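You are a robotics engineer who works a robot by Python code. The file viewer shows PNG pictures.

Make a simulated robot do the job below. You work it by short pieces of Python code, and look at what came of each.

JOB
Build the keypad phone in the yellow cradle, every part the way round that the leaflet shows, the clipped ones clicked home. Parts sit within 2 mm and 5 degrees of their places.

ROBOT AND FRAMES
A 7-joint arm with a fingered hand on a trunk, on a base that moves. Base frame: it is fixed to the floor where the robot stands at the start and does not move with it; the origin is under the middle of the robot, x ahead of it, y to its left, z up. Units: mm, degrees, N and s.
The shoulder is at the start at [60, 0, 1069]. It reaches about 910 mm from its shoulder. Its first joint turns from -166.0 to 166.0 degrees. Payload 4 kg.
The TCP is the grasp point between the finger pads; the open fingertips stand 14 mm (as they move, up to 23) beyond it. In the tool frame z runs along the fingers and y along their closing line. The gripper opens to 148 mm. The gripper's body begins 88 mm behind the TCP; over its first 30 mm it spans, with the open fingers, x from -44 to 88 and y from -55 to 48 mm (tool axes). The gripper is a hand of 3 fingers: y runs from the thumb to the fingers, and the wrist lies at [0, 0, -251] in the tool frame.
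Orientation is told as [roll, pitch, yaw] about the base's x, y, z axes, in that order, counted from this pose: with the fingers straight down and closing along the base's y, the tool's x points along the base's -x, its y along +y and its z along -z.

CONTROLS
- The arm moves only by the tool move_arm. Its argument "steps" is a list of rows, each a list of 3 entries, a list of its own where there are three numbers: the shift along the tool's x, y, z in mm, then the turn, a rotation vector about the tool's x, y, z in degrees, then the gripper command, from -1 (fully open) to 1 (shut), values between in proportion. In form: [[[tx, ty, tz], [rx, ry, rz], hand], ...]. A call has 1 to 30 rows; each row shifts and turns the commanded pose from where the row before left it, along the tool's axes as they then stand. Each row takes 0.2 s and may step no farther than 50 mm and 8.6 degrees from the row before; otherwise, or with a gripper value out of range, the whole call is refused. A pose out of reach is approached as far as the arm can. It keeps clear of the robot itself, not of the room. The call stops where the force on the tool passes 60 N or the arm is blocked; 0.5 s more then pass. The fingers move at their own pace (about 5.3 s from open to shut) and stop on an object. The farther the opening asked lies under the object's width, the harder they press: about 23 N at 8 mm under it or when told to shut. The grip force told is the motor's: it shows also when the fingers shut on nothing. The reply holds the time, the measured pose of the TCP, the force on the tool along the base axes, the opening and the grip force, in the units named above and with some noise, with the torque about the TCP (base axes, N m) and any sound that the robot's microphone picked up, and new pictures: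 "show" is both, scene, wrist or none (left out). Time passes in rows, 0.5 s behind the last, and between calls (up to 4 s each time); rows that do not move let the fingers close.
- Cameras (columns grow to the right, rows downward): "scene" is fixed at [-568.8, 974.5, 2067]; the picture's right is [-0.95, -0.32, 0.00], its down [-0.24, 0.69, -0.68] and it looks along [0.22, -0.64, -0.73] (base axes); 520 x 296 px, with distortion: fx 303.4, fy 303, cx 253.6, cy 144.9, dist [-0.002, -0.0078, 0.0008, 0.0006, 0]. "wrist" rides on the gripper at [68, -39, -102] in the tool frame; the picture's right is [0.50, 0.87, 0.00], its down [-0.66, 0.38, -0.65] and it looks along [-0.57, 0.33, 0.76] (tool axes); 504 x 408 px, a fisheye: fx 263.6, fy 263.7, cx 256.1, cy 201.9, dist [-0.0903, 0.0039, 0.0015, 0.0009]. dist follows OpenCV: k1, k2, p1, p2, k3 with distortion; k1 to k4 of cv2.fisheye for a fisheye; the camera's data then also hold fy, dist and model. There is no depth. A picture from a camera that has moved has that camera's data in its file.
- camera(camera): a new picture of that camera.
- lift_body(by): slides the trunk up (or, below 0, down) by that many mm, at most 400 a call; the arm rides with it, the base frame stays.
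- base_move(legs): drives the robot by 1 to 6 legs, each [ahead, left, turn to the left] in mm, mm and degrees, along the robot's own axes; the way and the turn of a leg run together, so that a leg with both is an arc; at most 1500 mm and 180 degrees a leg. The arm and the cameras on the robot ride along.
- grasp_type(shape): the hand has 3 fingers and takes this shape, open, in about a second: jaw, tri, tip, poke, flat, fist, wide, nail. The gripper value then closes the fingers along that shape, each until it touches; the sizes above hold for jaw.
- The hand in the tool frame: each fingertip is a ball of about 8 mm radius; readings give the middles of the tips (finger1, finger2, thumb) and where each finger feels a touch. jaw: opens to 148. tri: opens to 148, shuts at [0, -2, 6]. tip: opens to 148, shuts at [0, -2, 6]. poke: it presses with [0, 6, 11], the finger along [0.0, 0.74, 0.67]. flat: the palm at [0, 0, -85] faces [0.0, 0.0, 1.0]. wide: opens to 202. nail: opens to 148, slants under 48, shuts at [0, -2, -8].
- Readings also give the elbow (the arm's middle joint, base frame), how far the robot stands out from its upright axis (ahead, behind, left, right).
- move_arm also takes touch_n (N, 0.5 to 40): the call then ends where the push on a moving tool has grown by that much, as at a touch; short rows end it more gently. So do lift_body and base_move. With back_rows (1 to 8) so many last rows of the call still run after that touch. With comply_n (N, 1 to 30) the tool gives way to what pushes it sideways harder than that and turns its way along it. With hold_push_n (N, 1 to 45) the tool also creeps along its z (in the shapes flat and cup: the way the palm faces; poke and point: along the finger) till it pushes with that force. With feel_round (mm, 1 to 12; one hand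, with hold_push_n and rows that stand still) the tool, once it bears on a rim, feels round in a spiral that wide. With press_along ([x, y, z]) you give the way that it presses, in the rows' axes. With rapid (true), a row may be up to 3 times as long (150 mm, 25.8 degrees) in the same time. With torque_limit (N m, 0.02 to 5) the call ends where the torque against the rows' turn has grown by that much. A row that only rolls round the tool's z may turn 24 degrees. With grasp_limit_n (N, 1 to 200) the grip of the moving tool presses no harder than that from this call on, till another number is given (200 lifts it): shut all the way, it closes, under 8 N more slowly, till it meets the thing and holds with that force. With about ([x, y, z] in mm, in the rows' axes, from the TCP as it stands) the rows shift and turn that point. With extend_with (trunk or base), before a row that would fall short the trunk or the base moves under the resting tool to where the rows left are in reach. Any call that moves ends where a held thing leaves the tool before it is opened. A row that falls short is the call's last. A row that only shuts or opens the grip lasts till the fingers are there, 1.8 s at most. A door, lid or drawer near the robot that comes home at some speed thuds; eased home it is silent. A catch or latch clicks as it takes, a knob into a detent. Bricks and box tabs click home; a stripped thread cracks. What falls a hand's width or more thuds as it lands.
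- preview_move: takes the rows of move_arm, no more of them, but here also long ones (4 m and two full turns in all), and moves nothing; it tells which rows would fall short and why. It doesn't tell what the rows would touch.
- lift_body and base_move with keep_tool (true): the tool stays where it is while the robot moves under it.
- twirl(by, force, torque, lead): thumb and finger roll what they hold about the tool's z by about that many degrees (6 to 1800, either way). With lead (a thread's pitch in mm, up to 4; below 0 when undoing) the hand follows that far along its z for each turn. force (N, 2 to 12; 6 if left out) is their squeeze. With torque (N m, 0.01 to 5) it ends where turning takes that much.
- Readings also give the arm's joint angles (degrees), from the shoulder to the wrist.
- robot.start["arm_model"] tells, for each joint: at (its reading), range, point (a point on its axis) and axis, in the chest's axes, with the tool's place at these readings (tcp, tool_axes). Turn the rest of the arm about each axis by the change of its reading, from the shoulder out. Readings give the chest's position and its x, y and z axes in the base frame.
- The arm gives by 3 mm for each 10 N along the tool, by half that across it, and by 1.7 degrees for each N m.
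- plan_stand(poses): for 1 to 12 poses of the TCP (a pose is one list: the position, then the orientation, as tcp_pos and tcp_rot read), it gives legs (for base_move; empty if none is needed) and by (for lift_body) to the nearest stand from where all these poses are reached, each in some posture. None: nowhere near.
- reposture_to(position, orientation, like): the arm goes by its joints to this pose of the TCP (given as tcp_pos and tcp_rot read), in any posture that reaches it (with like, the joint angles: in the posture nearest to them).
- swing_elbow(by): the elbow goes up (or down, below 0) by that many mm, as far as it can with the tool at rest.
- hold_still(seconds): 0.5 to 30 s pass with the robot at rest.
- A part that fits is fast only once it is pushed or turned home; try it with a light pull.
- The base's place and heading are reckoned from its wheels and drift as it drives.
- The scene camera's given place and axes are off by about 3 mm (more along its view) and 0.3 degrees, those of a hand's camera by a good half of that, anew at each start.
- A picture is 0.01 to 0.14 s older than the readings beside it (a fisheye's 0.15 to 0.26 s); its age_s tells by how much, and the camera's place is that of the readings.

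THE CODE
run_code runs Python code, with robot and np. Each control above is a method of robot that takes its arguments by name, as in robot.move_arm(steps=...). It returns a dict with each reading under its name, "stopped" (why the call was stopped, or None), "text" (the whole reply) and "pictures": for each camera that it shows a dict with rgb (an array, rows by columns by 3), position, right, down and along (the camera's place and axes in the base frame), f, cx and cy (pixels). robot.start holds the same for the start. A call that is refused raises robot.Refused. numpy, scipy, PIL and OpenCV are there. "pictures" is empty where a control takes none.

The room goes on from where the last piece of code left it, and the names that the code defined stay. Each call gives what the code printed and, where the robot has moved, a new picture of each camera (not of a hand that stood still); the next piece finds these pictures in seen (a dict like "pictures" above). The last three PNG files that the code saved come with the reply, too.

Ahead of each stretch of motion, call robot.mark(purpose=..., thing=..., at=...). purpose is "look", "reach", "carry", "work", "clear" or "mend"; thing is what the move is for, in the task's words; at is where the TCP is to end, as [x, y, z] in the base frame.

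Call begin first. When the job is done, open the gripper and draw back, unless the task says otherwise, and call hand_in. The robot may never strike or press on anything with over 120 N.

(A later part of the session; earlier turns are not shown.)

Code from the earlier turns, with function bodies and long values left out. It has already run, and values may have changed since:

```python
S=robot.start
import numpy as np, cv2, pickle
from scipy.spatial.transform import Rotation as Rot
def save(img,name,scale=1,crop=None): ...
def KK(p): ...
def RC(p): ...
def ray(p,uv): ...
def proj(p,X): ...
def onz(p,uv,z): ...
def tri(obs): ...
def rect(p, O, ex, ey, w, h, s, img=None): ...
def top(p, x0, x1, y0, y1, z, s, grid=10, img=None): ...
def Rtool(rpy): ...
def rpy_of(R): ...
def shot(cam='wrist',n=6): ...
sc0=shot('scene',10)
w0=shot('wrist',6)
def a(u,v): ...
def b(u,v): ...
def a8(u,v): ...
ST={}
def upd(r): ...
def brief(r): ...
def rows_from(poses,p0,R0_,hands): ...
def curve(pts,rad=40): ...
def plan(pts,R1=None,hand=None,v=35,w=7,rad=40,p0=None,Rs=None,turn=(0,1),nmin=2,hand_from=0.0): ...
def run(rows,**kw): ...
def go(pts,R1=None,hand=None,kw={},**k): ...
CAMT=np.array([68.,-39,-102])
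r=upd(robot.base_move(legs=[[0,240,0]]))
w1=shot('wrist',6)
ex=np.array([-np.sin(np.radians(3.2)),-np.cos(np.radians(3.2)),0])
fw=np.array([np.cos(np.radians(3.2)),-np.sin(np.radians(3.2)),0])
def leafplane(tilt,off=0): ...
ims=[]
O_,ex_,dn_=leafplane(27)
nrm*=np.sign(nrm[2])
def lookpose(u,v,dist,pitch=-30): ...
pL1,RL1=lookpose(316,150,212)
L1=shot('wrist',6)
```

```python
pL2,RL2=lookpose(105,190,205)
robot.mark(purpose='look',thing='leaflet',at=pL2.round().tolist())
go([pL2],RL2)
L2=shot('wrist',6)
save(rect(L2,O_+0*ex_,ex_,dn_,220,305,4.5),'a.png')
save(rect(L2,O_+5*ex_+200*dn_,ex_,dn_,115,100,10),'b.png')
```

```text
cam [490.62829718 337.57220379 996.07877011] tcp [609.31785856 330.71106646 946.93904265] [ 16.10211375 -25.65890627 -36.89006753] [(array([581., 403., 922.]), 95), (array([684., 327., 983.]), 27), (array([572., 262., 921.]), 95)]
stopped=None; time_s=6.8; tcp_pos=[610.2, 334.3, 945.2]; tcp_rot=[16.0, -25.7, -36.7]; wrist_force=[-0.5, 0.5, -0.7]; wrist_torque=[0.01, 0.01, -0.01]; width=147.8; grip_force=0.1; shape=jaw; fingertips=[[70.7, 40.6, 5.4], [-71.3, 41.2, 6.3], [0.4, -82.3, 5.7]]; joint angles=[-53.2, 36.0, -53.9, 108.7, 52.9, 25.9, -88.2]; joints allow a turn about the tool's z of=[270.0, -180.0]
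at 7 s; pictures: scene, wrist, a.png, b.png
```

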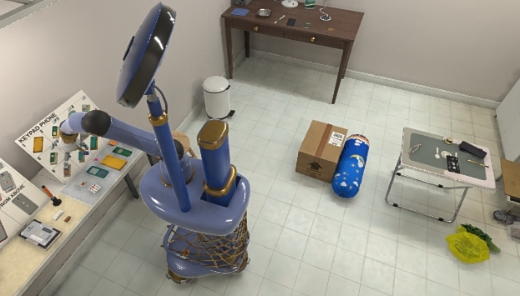

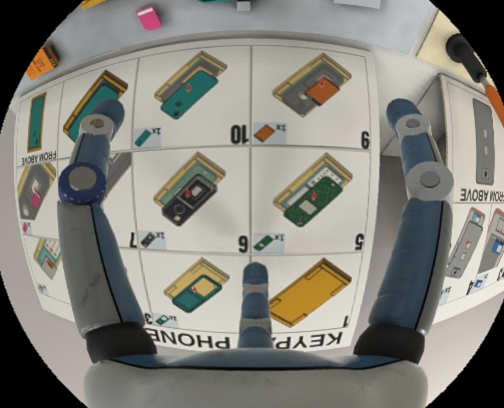

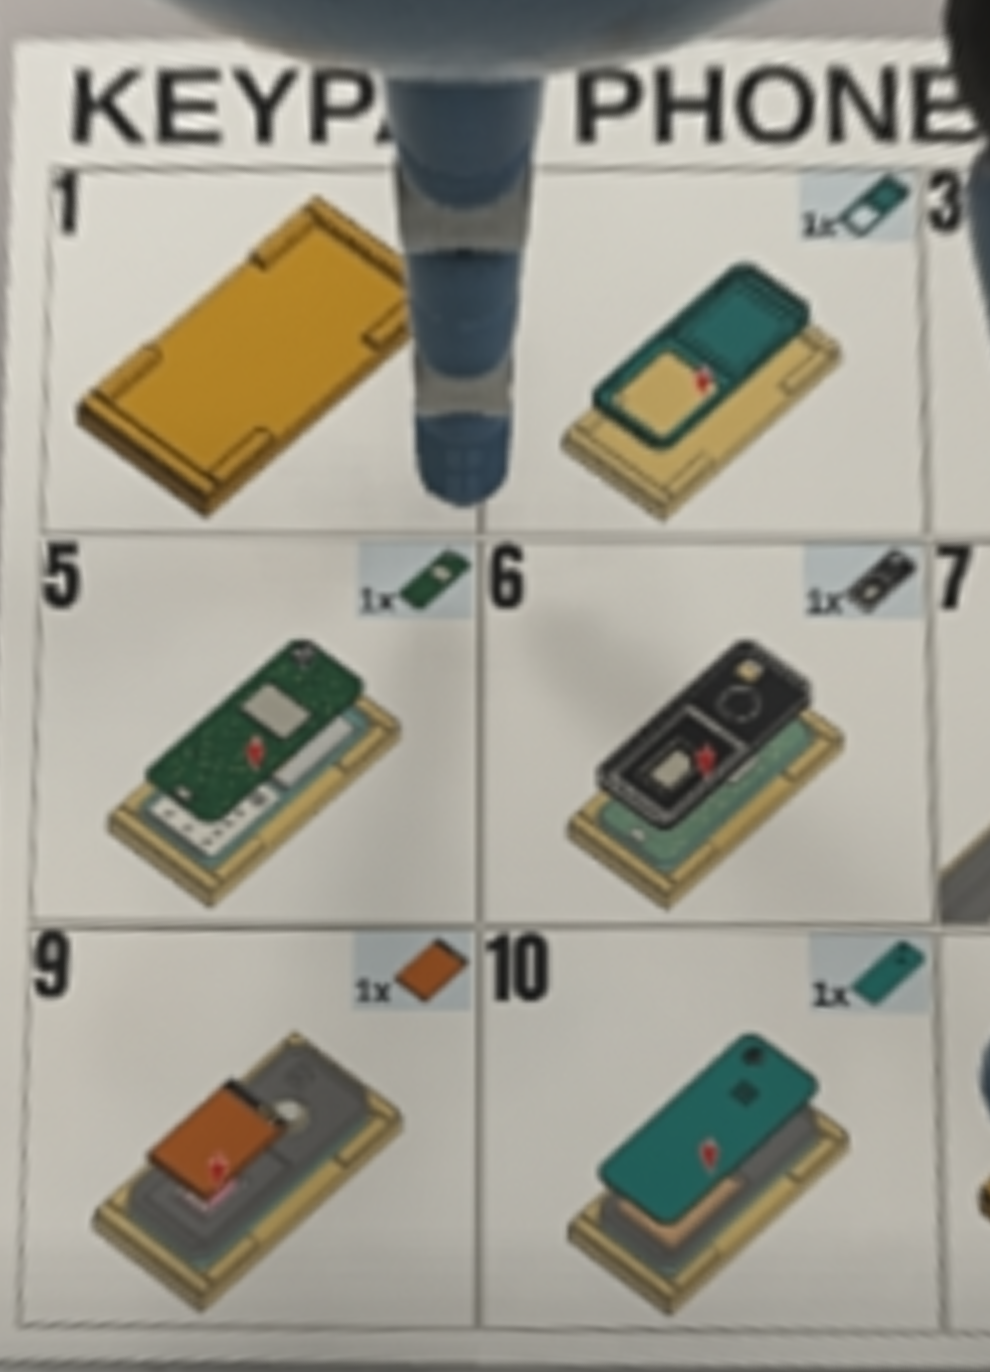

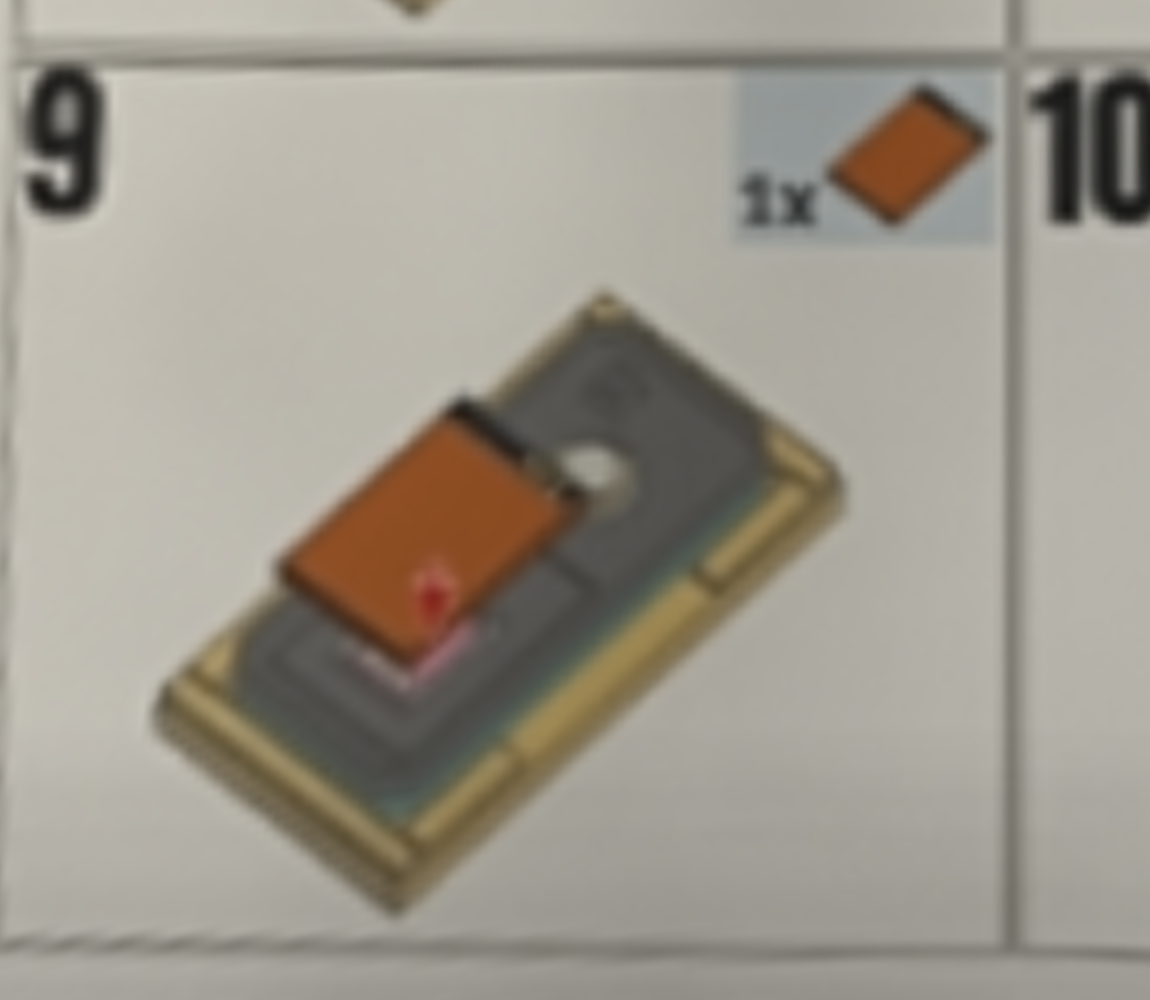

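```python
def rot180(p): return np.asarray(p['rgb'])[::-1,::-1]
def crop180(p,box,name,s):
    im=np.asarray(p['rgb'])[box[1]:box[3],box[0]:box[2]][::-1,::-1]
    save(im,name,s)
crop180(L2,(0,0,200,100),'a.png',7)
crop180(L2,(180,0,400,60),'b.png',7)
crop180(w1,(220,140,380,270),'c.png',9)
```

```text
at 7 s; pictures: a.png, b.png, c.png
```

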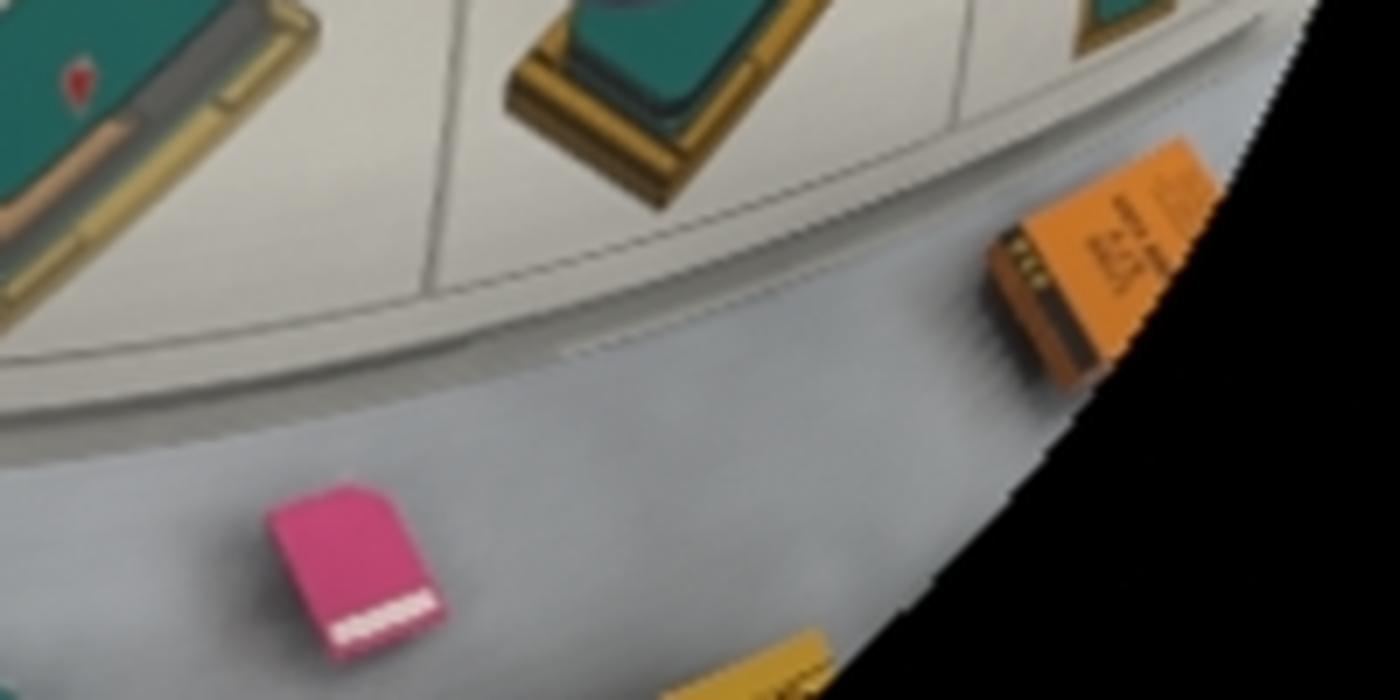

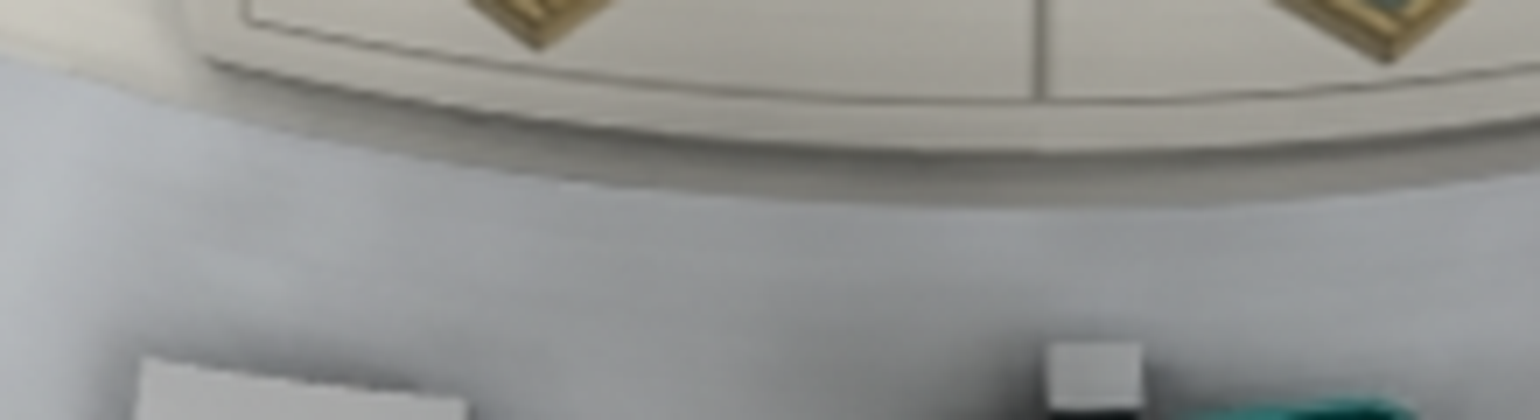

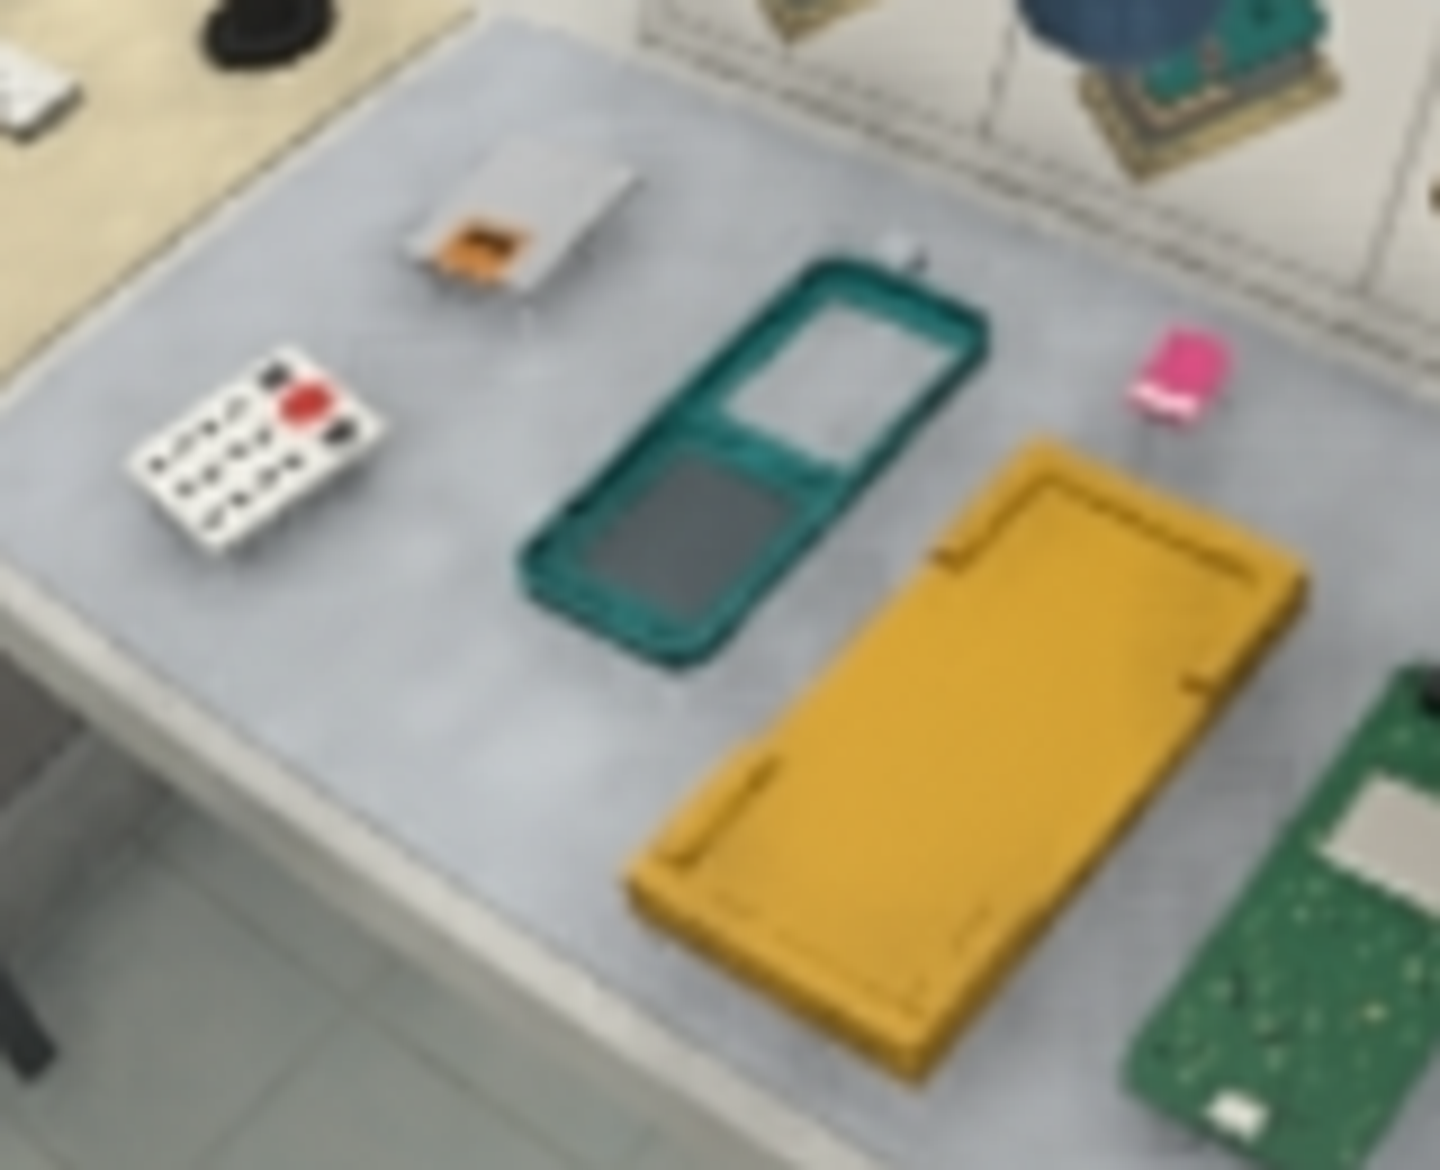

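```python
Rg=Rtool([0,0,-180.5])
pH=np.array([520,300,895.])
rows=plan([pH],Rg,hand=-0.3,w=8.3)
print(len(rows),robot.preview_move(steps=rows)['text'])
robot.mark(purpose='reach',thing='front shell',at=[520,300,820])
run(rows)
H1=shot('wrist',6); H1['tcp']=ST['p'].copy(); H1['R']=ST['R'].copy()
save(top(H1,380,620,130,460,808,4,20),'a.png')
```

```text
21 every row is in reach
fingertips at the last pose, as now bent (base frame): [[590.0, 257.0, 890.0], [448.0, 258.0, 889.0], [521.0, 380.0, 890.0]]
stopped=None; time_s=11.5; tcp_pos=[519.8, 298.9, 894.4]; tcp_rot=[-0.1, -0.1, 179.0]; wrist_force=[-0.3, -0.8, -0.5]; wrist_torque=[0.02, 0.02, 0.0]; width=96.0; grip_force=0.0; shape=jaw; fingertips=[[47.6, 27.9, 6.0], [-48.4, 28.9, 5.8], [0.1, -56.0, 5.6]]; joint angles=[-56.1, 62.9, -79.5, 103.1, 65.0, 74.9, 49.7]; joints allow a turn about the tool's z of=[130.0, -320.0]
at 11 s; pictures: scene, wrist, a.png
```

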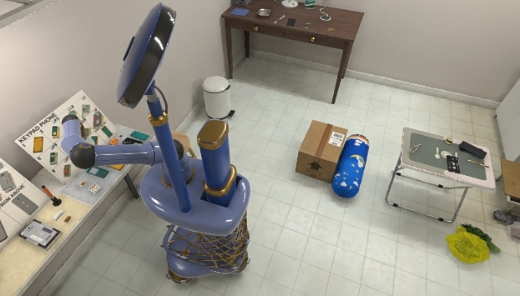

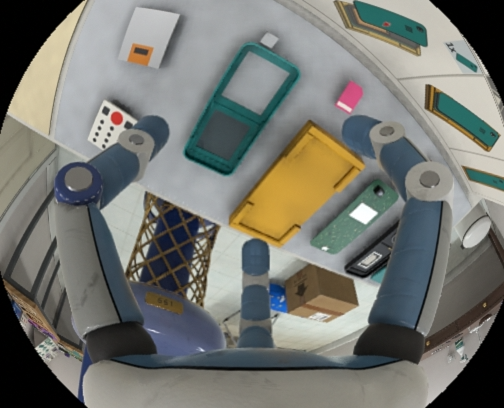

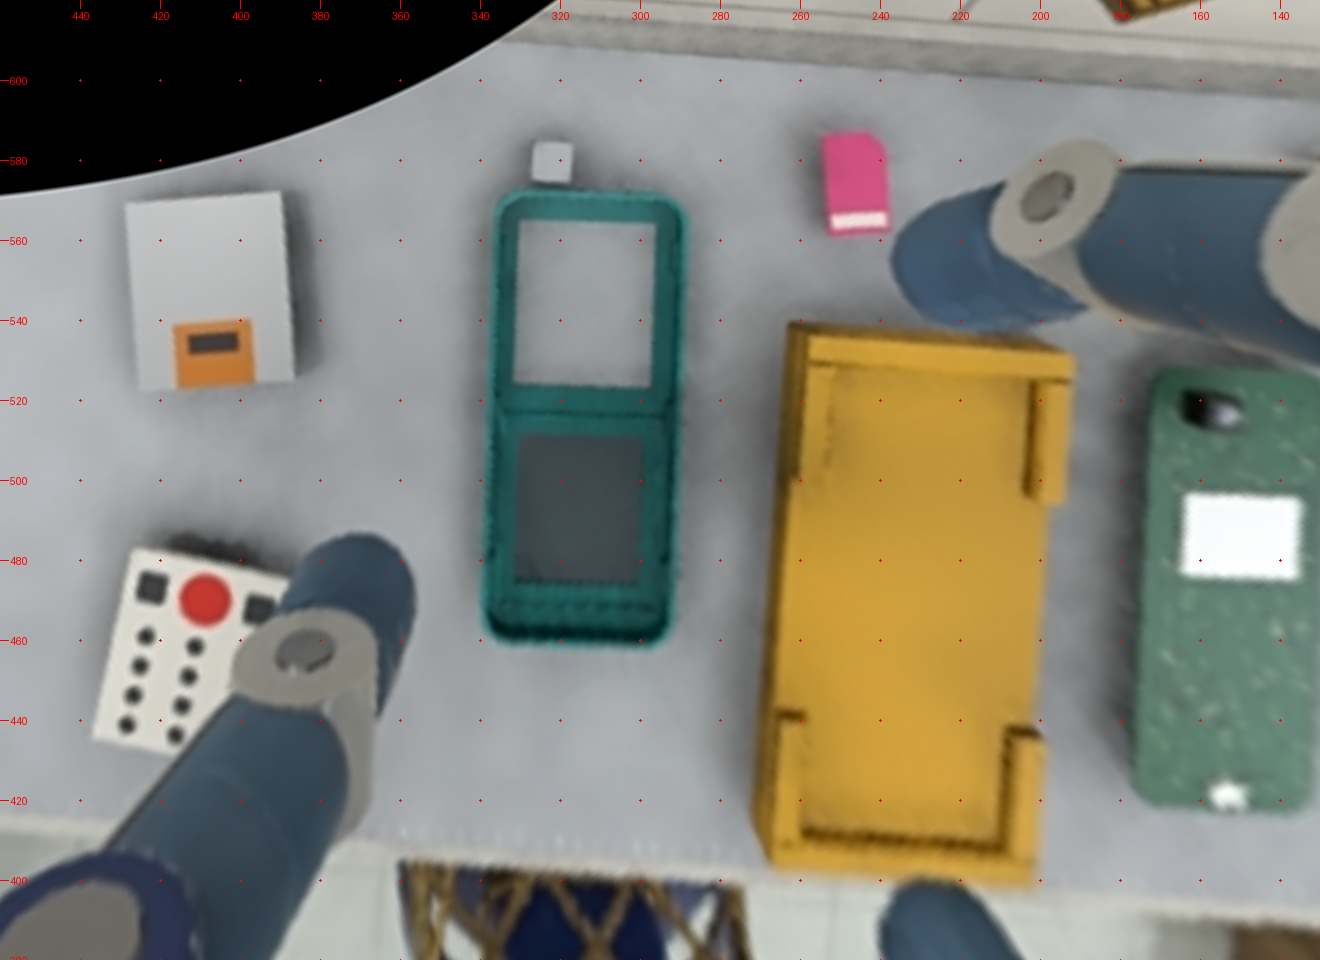

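```python
save(top(w1,380,620,130,460,808,4,20),'a.png')
save(top(L2,540,700,60,460,808,3.3,20),'b.png')
save(H1['rgb'],'c.png',4.5,(80,0,410,290))
for n,p in (('w1',w1),('L1',L1),('L2',L2),('H1',H1)): print(n,p['position'],p['along'])
print(H1['R'].T@(H1['position']-H1['tcp']), RC(H1)@H1['R'])
```

```text
w1 [ 258.3   79.3 1151. ] [ 0.5677  0.3253 -0.7562]
L1 [ 491.7  126.1 1035.4] [ 0.9423 -0.052  -0.3307]
L2 [493.3 340.7 995.6] [ 0.9424 -0.0532 -0.3304]
H1 [587.6 336.5 996.6] [-0.5724 -0.3161 -0.7566]
[  66.95498844  -38.95606422 -102.24917889] [[ 0.49943354  0.86635077 -0.00157447]
 [-0.6563713   0.37719724 -0.65337506]
 [-0.5654581   0.32735086  0.75703273]]
at 11 s; pictures: a.png, b.png, c.png
```

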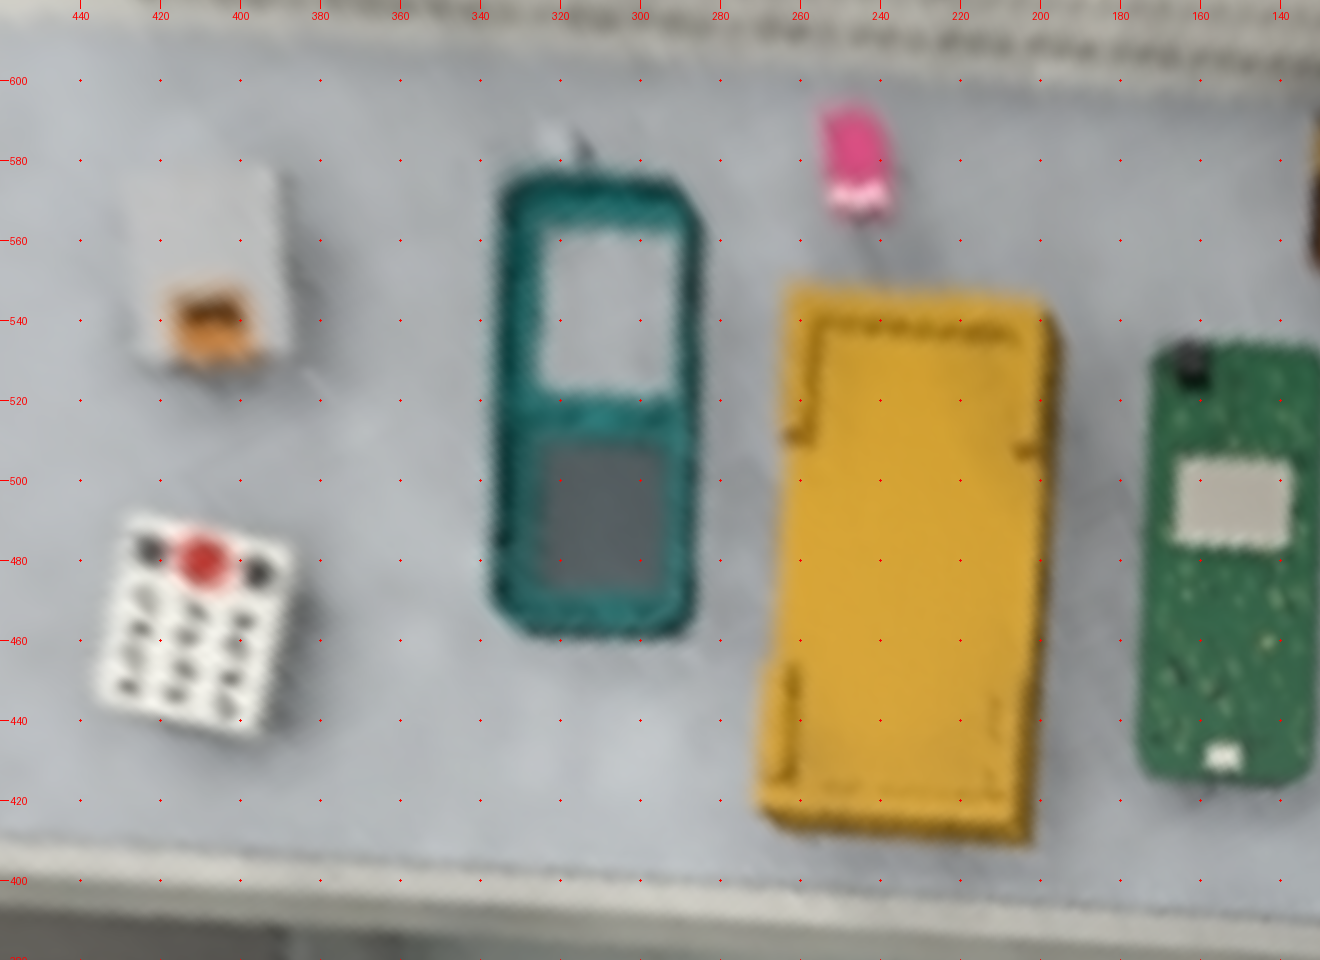

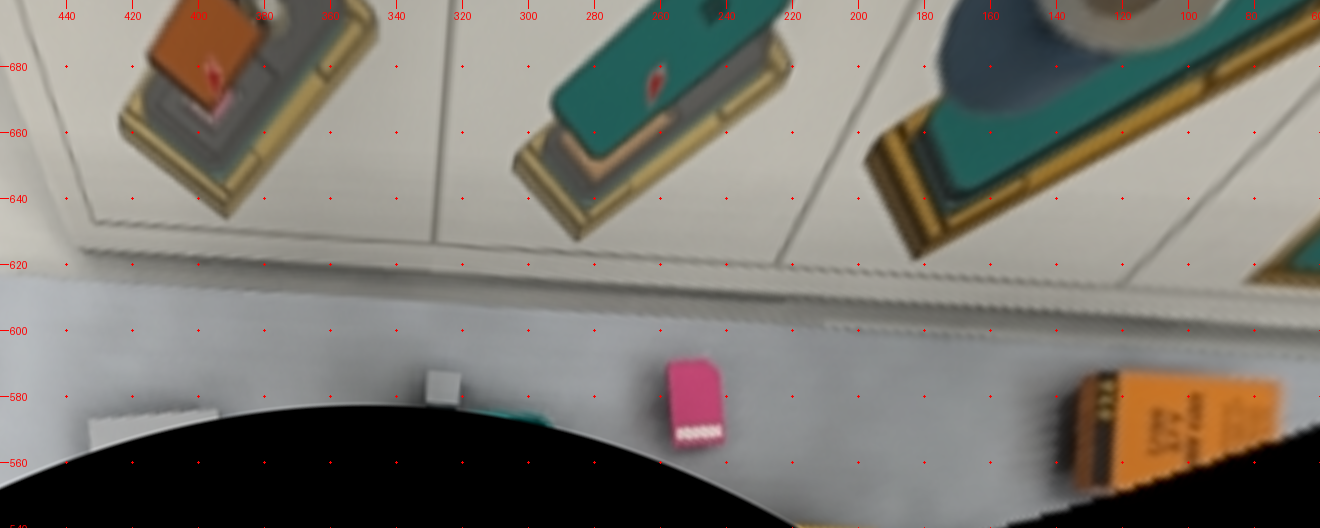

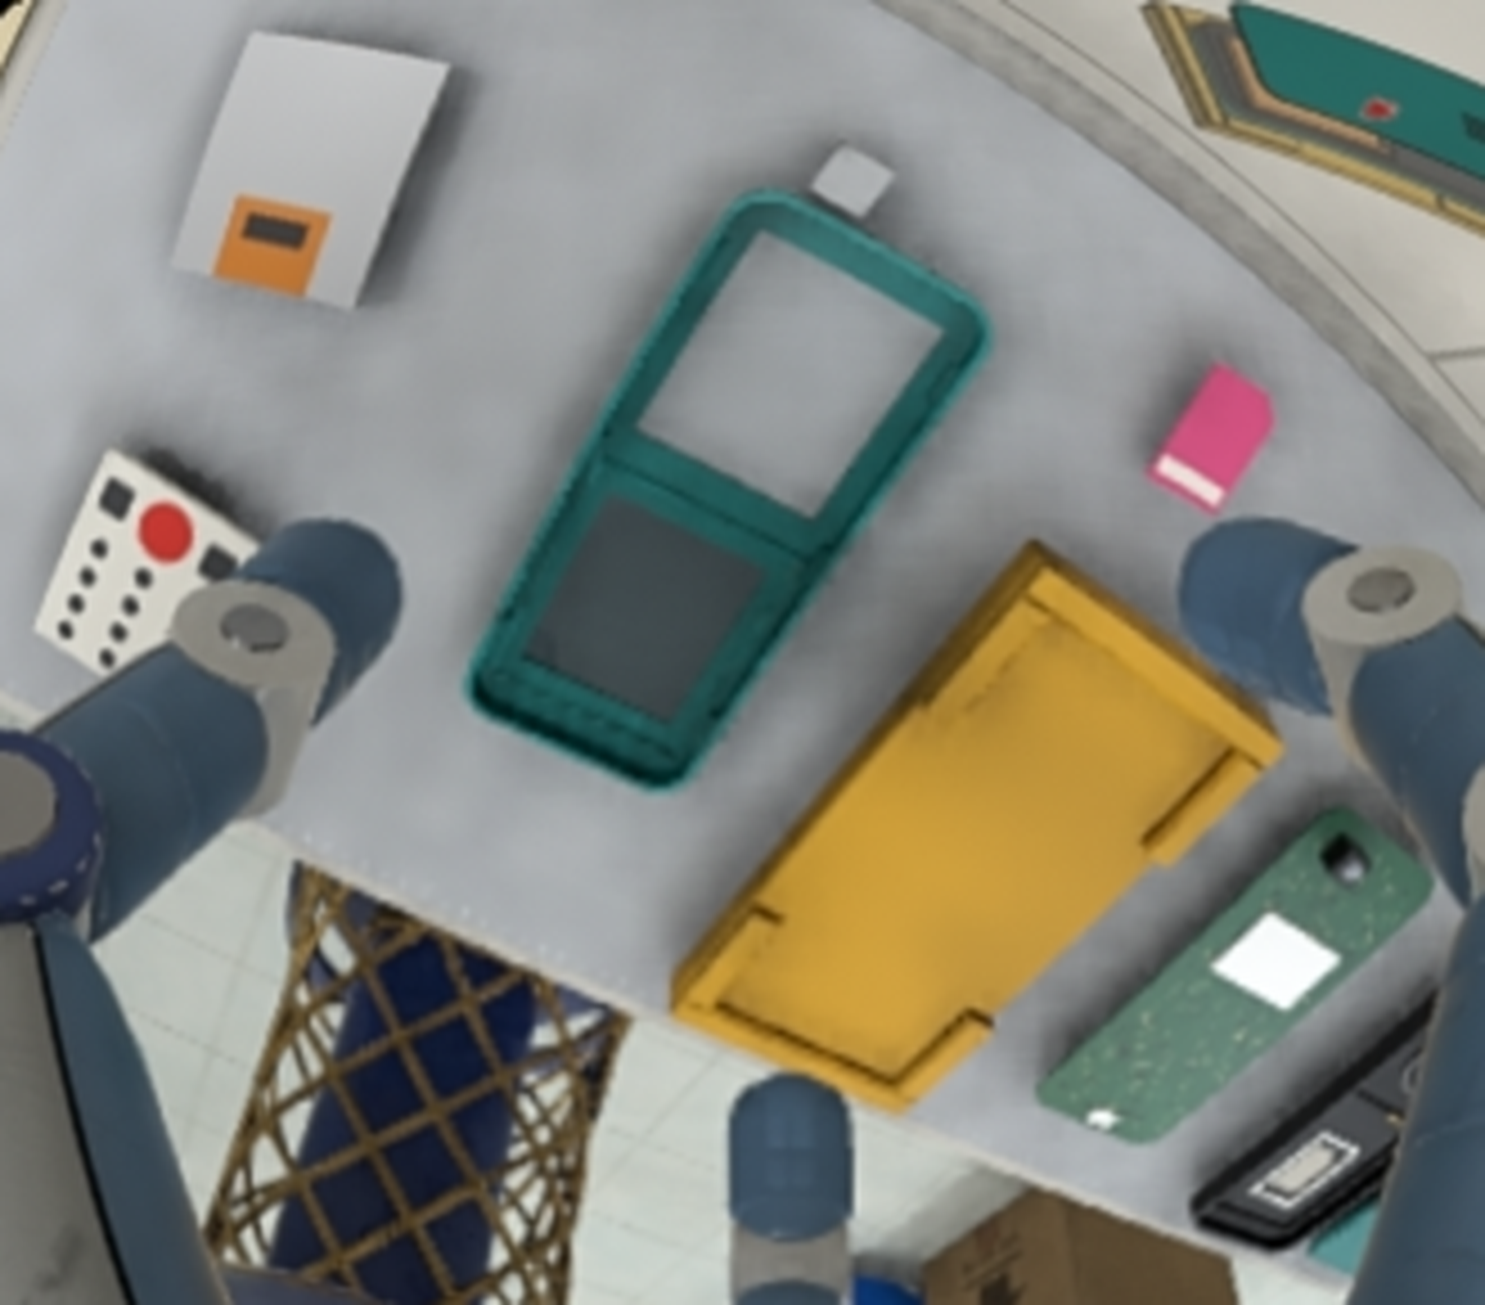

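```python
from scipy.optimize import least_squares
from scipy.ndimage import gaussian_filter, map_coordinates
def subpk(c):
    j,i=np.unravel_index(np.argmax(c),c.shape)
    if j in (0,c.shape[0]-1) or i in (0,c.shape[1]-1): return None
    dx=(c[j,i-1]-c[j,i+1])/(2*(c[j,i-1]-2*c[j,i]+c[j,i+1])); dy=(c[j-1,i]-c[j+1,i])/(2*(c[j-1,i]-2*c[j,i]+c[j+1,i]))
    return i+dx,j+dy,c[j,i]
def match(pa,pb,X,e1,e2,half=10,srch=7,s=4,blur=0):
    X=np.array(X,float); e1=np.array(e1,float); e2=np.array(e2,float)
    A=rect(pa,X-half*e1-half*e2,e1,e2,2*half,2*half,s)
    if blur: A=cv2.GaussianBlur(A,(0,0),blur*s)
    B=rect(pb,X-(half+srch)*(e1+e2),e1,e2,2*(half+srch),2*(half+srch),s)
    q=subpk(cv2.matchTemplate(B,A,cv2.TM_CCOEFF_NORMED))
    if q is None: return None
    return X+(q[0]/s-srch)*e1+(q[1]/s-srch)*e2,q[2],A.std()
V={'w1':w1,'L1':L1,'L2':L2,'H1':H1}
def inpic(p,X,m=8):
    u=proj(p,X); return m<u[0]<503-m and m<u[1]<345 and np.hypot(u[0]-256,u[1]-202)<258-m
tracks=[]
for ref,ur in (('L2',(0,212)),('L1',(212,425))):
    im=rect(V[ref],O_,ex_,dn_,430,300,2).mean(2).astype(np.float32)
    mask=np.zeros(im.shape,np.uint8); mask[60:,ur[0]*2:ur[1]*2]=1
    mask[:130,(105-25)*2:(105+25)*2]=0; mask[:90*2,(316-25)*2:(316+25)*2]=0; mask[:130*2,(105-25)*2:(105+25)*2]=0
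    c=cv2.goodFeaturesToTrack(im,90,0.02,22,mask=mask,blockSize=15)[:,0]/2
    for u,v in c:
        X=O_+u*ex_+v*dn_; t={ref:proj(V[ref],X)}
        for n in V:
            if n==ref or not inpic(V[n],X,14): continue
            m=match(V[ref],V[n],X,ex_,dn_,blur=0.8 if n=='w1' else 0.3)
            if m and m[1]>0.93: t[n]=proj(V[n],m[0])
        if len(t)>1: tracks.append(('leaf',X,t))
from collections import Counter
print(Counter(tuple(sorted(t[2])) for t in tracks))
E1,E2=np.array([0,-1.,0]),np.array([-1.,0,0])
for name,xy,z,half in [('sim',(574,246),816,14),('red',(470,409),816,7),('k1',(473,422),816,5),('k2',(445,427),816,8),('disp',(533,407),816,10),('shield',(486,150),816,18),('hole',(544,314),804,22),('lens',(493,315),804,19),('usb',(421,153),816,6),('grey',(580,322),812,6)]:
    uv=proj(H1,[xy[0],xy[1],808]); X=onz(H1,uv,z)[0]; t={'H1':uv}
    for n in ('w1','L2','L1'):
        if not inpic(V[n],X,5): continue
        m=match(H1,V[n],X,E1,E2,half=half,blur=0.8 if n=='w1' else 0)
        if m and m[1]>0.88: t[n]=proj(V[n],m[0])
    if len(t)>1:
        tracks.append((name,X,t)); print(name,list(t),tri([(V[n],t[n]) for n in t]))
def corr(p,x):
    # x: shift (mm) and turn (deg) of the camera in its own axes
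    q=dict(p); R=RC(p); q['position']=np.asarray(p['position'])+R.T@x[:3]
    R2=Rot.from_rotvec(x[3:6],degrees=True).as_matrix().T@R
    q['right'],q['down'],q['along']=R2; return q
def res(x):
    W={n:corr(V[n],x) for n in V}; out=[]
    for name,X,t in tracks:
        P,_=tri([(W[n],t[n]) for n in t])
        for n in t: out+=list((proj(W[n],P)-t[n])/0.2)
    return np.r_[out,x[:3]/1.7,x[3:6]/0.18]
r0=res(np.zeros(6)); sol=least_squares(res,np.zeros(6),loss='soft_l1',diff_step=None)
print(np.sqrt(np.mean(r0**2))*.2,np.sqrt(np.mean(sol.fun**2))*.2,sol.x, np.sqrt(np.diag(np.linalg.inv(sol.jac.T@sol.jac))))
W={n:corr(V[n],sol.x) for n in V}
for name,X,t in tracks:
    if name!='leaf': print(name,tri([(W[n],t[n]) for n in t]))
```

```text
Counter({('L1', 'L2'): 35, ('L1', 'w1'): 28, ('L1', 'L2', 'w1'): 22, ('H1', 'L1', 'L2', 'w1'): 4, ('L2', 'w1'): 3, ('H1', 'L1', 'L2'): 2})
sim ['H1', 'L2'] (array([574.6448321 , 251.49122409, 816.02746918]), [1.48, 1.48])
red ['H1', 'w1'] (array([475.31416244, 404.87050362, 814.86198979]), [1.53, 1.53])
k1 ['H1', 'w1'] (array([477.93453024, 417.55866616, 814.51515553]), [1.46, 1.46])
disp ['H1', 'w1'] (array([535.48247822, 403.45293062, 814.09935527]), [1.32, 1.32])
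hole ['H1', 'w1'] (array([543.85391355, 312.31977034, 803.57017658]), [1.45, 1.45])
grey ['H1', 'w1', 'L2'] (array([581.96859314, 322.85512795, 810.35294284]), [1.99, 2.82, 2.92])
0.9339314441219827 0.3477702848917582 [-5.11299887 -3.36845643 -0.58306222 -0.29064273  1.03686113  0.23468393] [0.13491021 0.66827929 0.35260724 0.03452184 0.02258453 0.01637161]
sim (array([575.73692975, 250.1394872 , 810.66371218]), [0.04, 0.04])
red (array([474.54410106, 408.55285838, 812.68997762]), [0.79, 0.79])
k1 (array([477.09640017, 421.32394822, 812.38345206]), [1.02, 1.02])
disp (array([534.95239417, 407.19744622, 812.64622258]), [0.73, 0.73])
hole (array([543.85088714, 315.6684965 , 801.5930489 ]), [0.01, 0.01])
grey (array([580.96761128, 324.40522898, 809.93236727]), [0.59, 0.64, 0.69])
at 11 s; pictures: none, as the robot has not moved
```

```python
H1b=shot('wrist',6)
for n,p in list(V.items())+[('H1b',H1b)]:
    print(n)
    g0=cv2.cvtColor(p['all'][-1]['rgb'],cv2.COLOR_RGB2GRAY).astype(np.float32)[20:230,170:340]
    for q in p['all']:
        g=cv2.cvtColor(q['rgb'],cv2.COLOR_RGB2GRAY).astype(np.float32)[20:230,170:340]
        w=np.eye(2,3,dtype=np.float32); cc,w=cv2.findTransformECC(g0,g,w,cv2.MOTION_TRANSLATION)
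        print(q['position'],q['along'],q['right'],q['age_s'],w[:,2].round(2))
g=cv2.cvtColor(H1['rgb'],cv2.COLOR_RGB2GRAY).astype(np.float32)[20:230,170:340]
print(cv2.findTransformECC(g0,g,np.eye(2,3,dtype=np.float32),cv2.MOTION_TRANSLATION))
```

```text
w1
[ 258.3   79.3 1151. ] [ 0.5677  0.3253 -0.7562] [-4.971e-01  8.678e-01  1.000e-04] 0.214 [-0. -0.]
[ 258.3   79.3 1151. ] [ 0.5677  0.3253 -0.7562] [-4.971e-01  8.678e-01  1.000e-04] 0.214 [ 0.   -0.01]
[ 258.3   79.3 1151. ] [ 0.5677  0.3253 -0.7562] [-4.971e-01  8.678e-01  1.000e-04] 0.214 [-0.   -0.01]
[ 258.3   79.3 1151. ] [ 0.5677  0.3253 -0.7562] [-4.971e-01  8.678e-01  1.000e-04] 0.214 [ 0. -0.]
[ 258.3   79.3 1151. ] [ 0.5677  0.3253 -0.7562] [-4.971e-01  8.678e-01  1.000e-04] 0.214 [ 0. -0.]
[ 258.3   79.3 1151. ] [ 0.5677  0.3253 -0.7562] [-4.971e-01  8.678e-01  1.000e-04] 0.214 [-0.  0.]
L1
[ 491.7  126.1 1035.4] [ 0.9423 -0.052  -0.3307] [0.0556 0.9985 0.0012] 0.229 [ 0. -0.]
[ 491.7  126.1 1035.4] [ 0.9423 -0.052  -0.3307] [0.0556 0.9985 0.0012] 0.229 [-0. -0.]
[ 491.7  126.1 1035.4] [ 0.9423 -0.052  -0.3307] [0.0556 0.9985 0.0012] 0.229 [-0. -0.]
[ 491.7  126.1 1035.4] [ 0.9423 -0.052  -0.3307] [0.0556 0.9985 0.0012] 0.229 [-0.  0.]
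[ 491.7  126.1 1035.4] [ 0.9423 -0.052  -0.3307] [0.0556 0.9985 0.0012] 0.229 [-0. -0.]
[ 491.7  126.1 1035.4] [ 0.9423 -0.052  -0.3307] [0.0556 0.9985 0.0012] 0.229 [ 0. -0.]
L2
[493.3 340.7 995.6] [ 0.9424 -0.0532 -0.3304] [0.0564 0.9984 0.    ] 0.207 [0. 0.]
[493.3 340.7 995.6] [ 0.9424 -0.0532 -0.3304] [0.0564 0.9984 0.    ] 0.207 [-0.  0.]
[493.3 340.7 995.6] [ 0.9424 -0.0532 -0.3304] [0.0564 0.9984 0.    ] 0.207 [-0.  0.]
[493.3 340.7 995.6] [ 0.9424 -0.0532 -0.3304] [0.0564 0.9984 0.    ] 0.207 [0. 0.]
[493.3 340.7 995.6] [ 0.9424 -0.0532 -0.3304] [0.0564 0.9984 0.    ] 0.207 [-0.  0.]
[493.3 340.7 995.6] [ 0.9424 -0.0532 -0.3304] [0.0564 0.9984 0.    ] 0.207 [-0.  0.]
H1
[587.6 336.5 996.6] [-0.5724 -0.3161 -0.7566] [ 4.842e-01 -8.749e-01 -8.000e-04] 0.213 [0.   0.01]
[587.6 336.5 996.6] [-0.5724 -0.3161 -0.7566] [ 4.842e-01 -8.749e-01 -8.000e-04] 0.213 [0. 0.]
[587.6 336.5 996.6] [-0.5724 -0.3161 -0.7566] [ 4.842e-01 -8.749e-01 -8.000e-04] 0.213 [-0.    0.01]
[587.6 336.5 996.6] [-0.5724 -0.3161 -0.7566] [ 4.842e-01 -8.749e-01 -8.000e-04] 0.213 [0.   0.01]
[587.6 336.5 996.6] [-0.5724 -0.3161 -0.7566] [ 4.842e-01 -8.749e-01 -8.000e-04] 0.213 [-0.  0.]
[587.6 336.5 996.6] [-0.5724 -0.3161 -0.7566] [ 4.842e-01 -8.749e-01 -8.000e-04] 0.213 [ 0. -0.]
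H1b
[587.6 336.5 996.6] [-0.5724 -0.3161 -0.7566] [ 4.842e-01 -8.749e-01 -8.000e-04] 0.213 [ 0. -0.]
[587.6 336.5 996.6] [-0.5724 -0.3161 -0.7566] [ 4.842e-01 -8.749e-01 -8.000e-04] 0.213 [ 0.01 -0.  ]
[587.6 336.5 996.6] [-0.5724 -0.3161 -0.7566] [ 4.842e-01 -8.749e-01 -8.000e-04] 0.213 [-0.  0.]
[587.6 336.5 996.6] [-0.5724 -0.3161 -0.7566] [ 4.842e-01 -8.749e-01 -8.000e-04] 0.213 [-0.  0.]
[587.6 336.5 996.6] [-0.5724 -0.3161 -0.7566] [ 4.842e-01 -8.749e-01 -8.000e-04] 0.213 [0. 0.]
[587.6 336.5 996.6] [-0.5724 -0.3161 -0.7566] [ 4.842e-01 -8.749e-01 -8.000e-04] 0.213 [ 0. -0.]
(0.9999690500596193, array([[ 1.0000000e+00,  0.0000000e+00,  6.4386573e-04],
       [ 0.0000000e+00,  1.0000000e+00, -9.6105266e-04]], dtype=float32))
at 11 s; pictures: none, as the robot has not moved
```

```python
def snap(wait=0.0,n=6):
    if wait: brief(upd(robot.hold_still(seconds=wait)))
    p=shot('wrist',n); p['tcp']=ST['p'].copy(); p['R']=ST['R'].copy(); p['tips']=np.array(ST['r']['fingertips']); del p['all'],p['r']
    print('cam',p['position'].round(2),'in tool',(p['R'].T@(p['position']-p['tcp'])).round(2)); return p
H2=snap(0.8)
def gray(p): return np.asarray(p['rgb'],np.float32).mean(2)
print(cv2.findTransformECC(gray(H1)[20:230,170:340],gray(H2)[20:230,170:340],np.eye(2,3,dtype=np.float32),cv2.MOTION_EUCLIDEAN))
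print(H2['along'],H2['right'],RC(H2)@H2['R'])
print(ST['r']['text'])
```

```text
stopped=None; time_s=12.3; tcp_pos=[519.9, 298.8, 894.4]; tcp_rot=[0.0, -0.1, 179.1]; wrist_force=[-0.4, 0.1, -0.1]; mean force=[-0.21, -0.17, -0.06]; wrist_torque=[0.02, 0.0, 0.0]; width=96.0; grip_force=0.0; shape=jaw; fingertips=[[47.6, 27.9, 6.0], [-48.4, 28.9, 5.8], [0.1, -56.0, 5.6]]; joint angles=[-56.2, 62.9, -79.5, 103.1, 65.0, 74.9, 49.7]
cam [587.6 336.6 996.6] in tool [  66.92  -38.86 -102.32]
(0.9936641375925531, array([[ 0.9999528 ,  0.0097167 , -1.1131734 ],
       [-0.0097167 ,  0.9999528 ,  0.09944548]], dtype=float32))
[-0.5722 -0.3168 -0.7564] [ 4.847e-01 -8.746e-01 -4.000e-04] [[ 4.98421447e-01  8.66934732e-01 -4.81402264e-04]
 [-6.56786157e-01  3.77239452e-01 -6.52933641e-01]
 [-5.65869247e-01  3.25752308e-01  7.57414965e-01]]
time_s: 12.3
tcp_pos: [519.9, 298.8, 894.4]
tcp_rot: [0.0, -0.1, 179.1]
wrist_force: [-0.4, 0.1, -0.1]
mean force: [-0.21, -0.17, -0.06]
wrist_torque: [0.02, 0.0, 0.0]
width: 96.0
grip_force: 0.0
shape: jaw
fingertips: [[47.6, 27.9, 6.0], [-48.4, 28.9, 5.8], [0.1, -56.0, 5.6]]
joint angles: [-56.2, 62.9, -79.5, 103.1, 65.0, 74.9, 49.7]
elbow: [262.2, 482.1, 1214.1]
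trunk travel left (down, up): [-504.0, 86.0]
robot x, y, heading: [-0.0, 252.5, -0.2]
stands out: [614.0, 285.0, 342.0, 296.0]
chest position: [1.6, 253.2, 1067.9]
chest axes: [[1.0, -0.0038, -0.0001], [0.0038, 1.0, -0.0001], [0.0001, 0.0001, 1.0]]
at 12 s; pictures: scene, wrist
```

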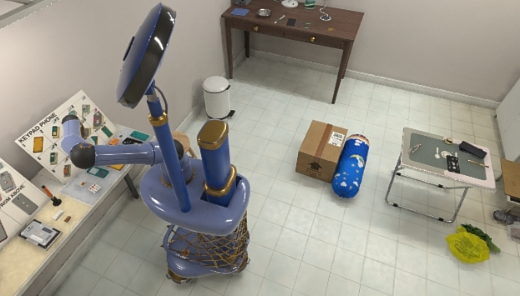

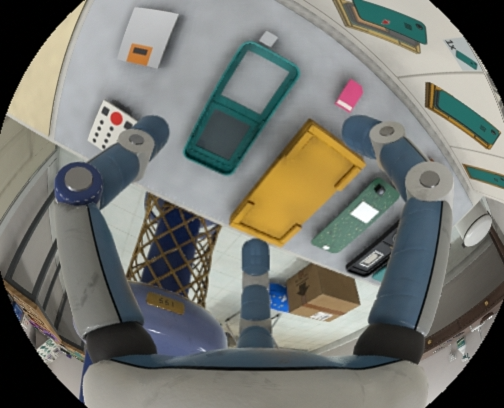

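```python
V={'w1':w1,'L1':L1,'L2':L2,'H2':H2,'w0':w0}
tracks=[]
for ref,ur in (('L2',(0,212)),('L1',(212,425))):
    im=rect(V[ref],O_,ex_,dn_,430,300,2).mean(2).astype(np.float32)
    mask=np.zeros(im.shape,np.uint8); mask[60:,ur[0]*2:ur[1]*2]=1
    mask[:90*2,(316-25)*2:(316+25)*2]=0; mask[:130*2,(105-25)*2:(105+25)*2]=0
    c=cv2.goodFeaturesToTrack(im,110,0.01,18,mask=mask,blockSize=15)[:,0]/2
    for u,v in c:
        X=O_+u*ex_+v*dn_; t={ref:proj(V[ref],X)}
        for n in V:
            if n==ref or not inpic(V[n],X,10): continue
            m=match(V[ref],V[n],X,ex_,dn_,blur=0.8 if n[0]=='w' else 0.3)
            if m and m[1]>0.93: t[n]=proj(V[n],m[0])
        if len(t)>1: tracks.append(('leaf',X,t))
for name,xy,z,half in [('sim',(574,246),812,13),('red',(470,409),812,7),('k1',(473,422),812,5),('k2',(445,427),812,8),('disp',(533,407),812,10),('shield',(486,150),812,18),('hole',(544,314),802,22),('lens',(493,315),802,19),('usb',(421,153),812,6),('grey',(580,322),810,6)]:
    uv=proj(H2,[xy[0],xy[1],808]); X=onz(H2,uv,z)[0]; t={'H2':uv}
    for n in ('w1','L2','L1','w0'):
        if not inpic(V[n],X,5) or (name=='grey' and n[0]=='w'): continue
        m=match(H2,V[n],X,E1,E2,half=half,blur=0.8 if n[0]=='w' else 0)
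        if m and m[1]>0.8: t[n]=proj(V[n],m[0])
    if len(t)>1: tracks.append((name,X,t))
sig={'w1':(1.5,0.2),'L1':(1.5,0.3),'L2':(1.5,0.2),'H2':(0.2,0.03),'w0':(2,0.15)}
def BA(V,tracks,sig,msig=(1.7,0.18),px=0.2):
    names=list(V); idx={n:[i for i,t in enumerate(tracks) if n in t[2]] for n in names}
    uv={n:np.array([tracks[i][2][n] for i in idx[n]]).reshape(-1,2) for n in names}
    def views(x): return {n:corr(V[n],x[:6]+x[6+6*i:12+6*i]) for i,n in enumerate(names)}
    def pts(W):
        A=np.zeros((len(tracks),3,3)); b=np.zeros((len(tracks),3)); X0=np.array([t[1] for t in tracks])
        for n in names:
            if not idx[n]: continue
            d=ray(W[n],uv[n]); M=(np.eye(3)-d[:,:,None]*d[:,None,:])/(np.linalg.norm(X0[idx[n]]-W[n]['position'],axis=1)**2)[:,None,None]
            A[idx[n]]+=M; b[idx[n]]+=M@W[n]['position']
        return np.linalg.solve(A,b[...,None])[...,0]
    def res(x):
        W=views(x); P=pts(W)
        out=[((proj(W[n],P[idx[n]])-uv[n])/px).ravel() for n in names if idx[n]]
        out=np.concatenate(out); out=np.sign(out)*np.sqrt(2*np.log1p(out**2/2))
        pr=[x[:3]/msig[0],x[3:6]/msig[1]]+[np.r_[x[6+6*i:9+6*i]/sig[n][0],x[9+6*i:12+6*i]/sig[n][1]] for i,n in enumerate(names)]
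        return np.concatenate([out]+pr)
    s=least_squares(res,np.zeros(6+6*len(names)))
    print('rms',np.sqrt(np.mean(s.fun**2))*px,'mount',s.x[:6].round(2),'+-',np.sqrt(np.diag(np.linalg.inv(s.jac.T@s.jac)))[:6].round(2))
    for i,n in enumerate(names): print(' ',n,len(idx[n]),s.x[6+6*i:12+6*i].round(2))
    W=views(s.x); return s.x[:6],W,pts(W)
mx,W,P=BA(V,tracks,sig)
for t,X in zip(tracks,P):
    if t[0]!='leaf': print(t[0],list(t[2]),X.round(1))
A=top(W['H2'],395,595,185,345,808,4.4,10); B=top(W['w1'],395,595,185,345,808,4.4,10)
save(np.hstack([A,B]),'a.png')
```

```text
rms 0.06970238135604374 mount [-0.65 -0.86 -0.16  0.05  0.23 -0.09] +- [0.56 1.39 1.06 0.09 0.11 0.11]
  w1 80 [ 1.98  0.51 -1.12 -0.04 -0.03 -0.07]
  L1 114 [-2.01  1.74 -0.29  0.32  0.19  0.11]
  L2 78 [-2.03 -0.28  0.08 -0.02 -0.02  0.08]
  H2 23 [-0.   -0.06  0.02  0.    0.   -0.01]
  w0 13 [ 2.78  0.98  0.41 -0.08  0.03  0.06]
sim ['H2', 'L2'] [575.2 247.7 809.7]
red ['H2', 'w1'] [474.2 406.9 813.2]
k1 ['H2', 'w1'] [476.8 419.7 812.9]
k2 ['H2', 'w1'] [449.6 424.5 812.7]
disp ['H2', 'w1'] [534.8 405.7 812.2]
shield ['H2', 'w1', 'w0'] [489.1 153.5 810.8]
hole ['H2', 'w1', 'w0'] [543.4 314.  802.2]
usb ['H2', 'w1', 'w0'] [425.5 156.2 810.9]
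at 12 s; pictures: a.png
```

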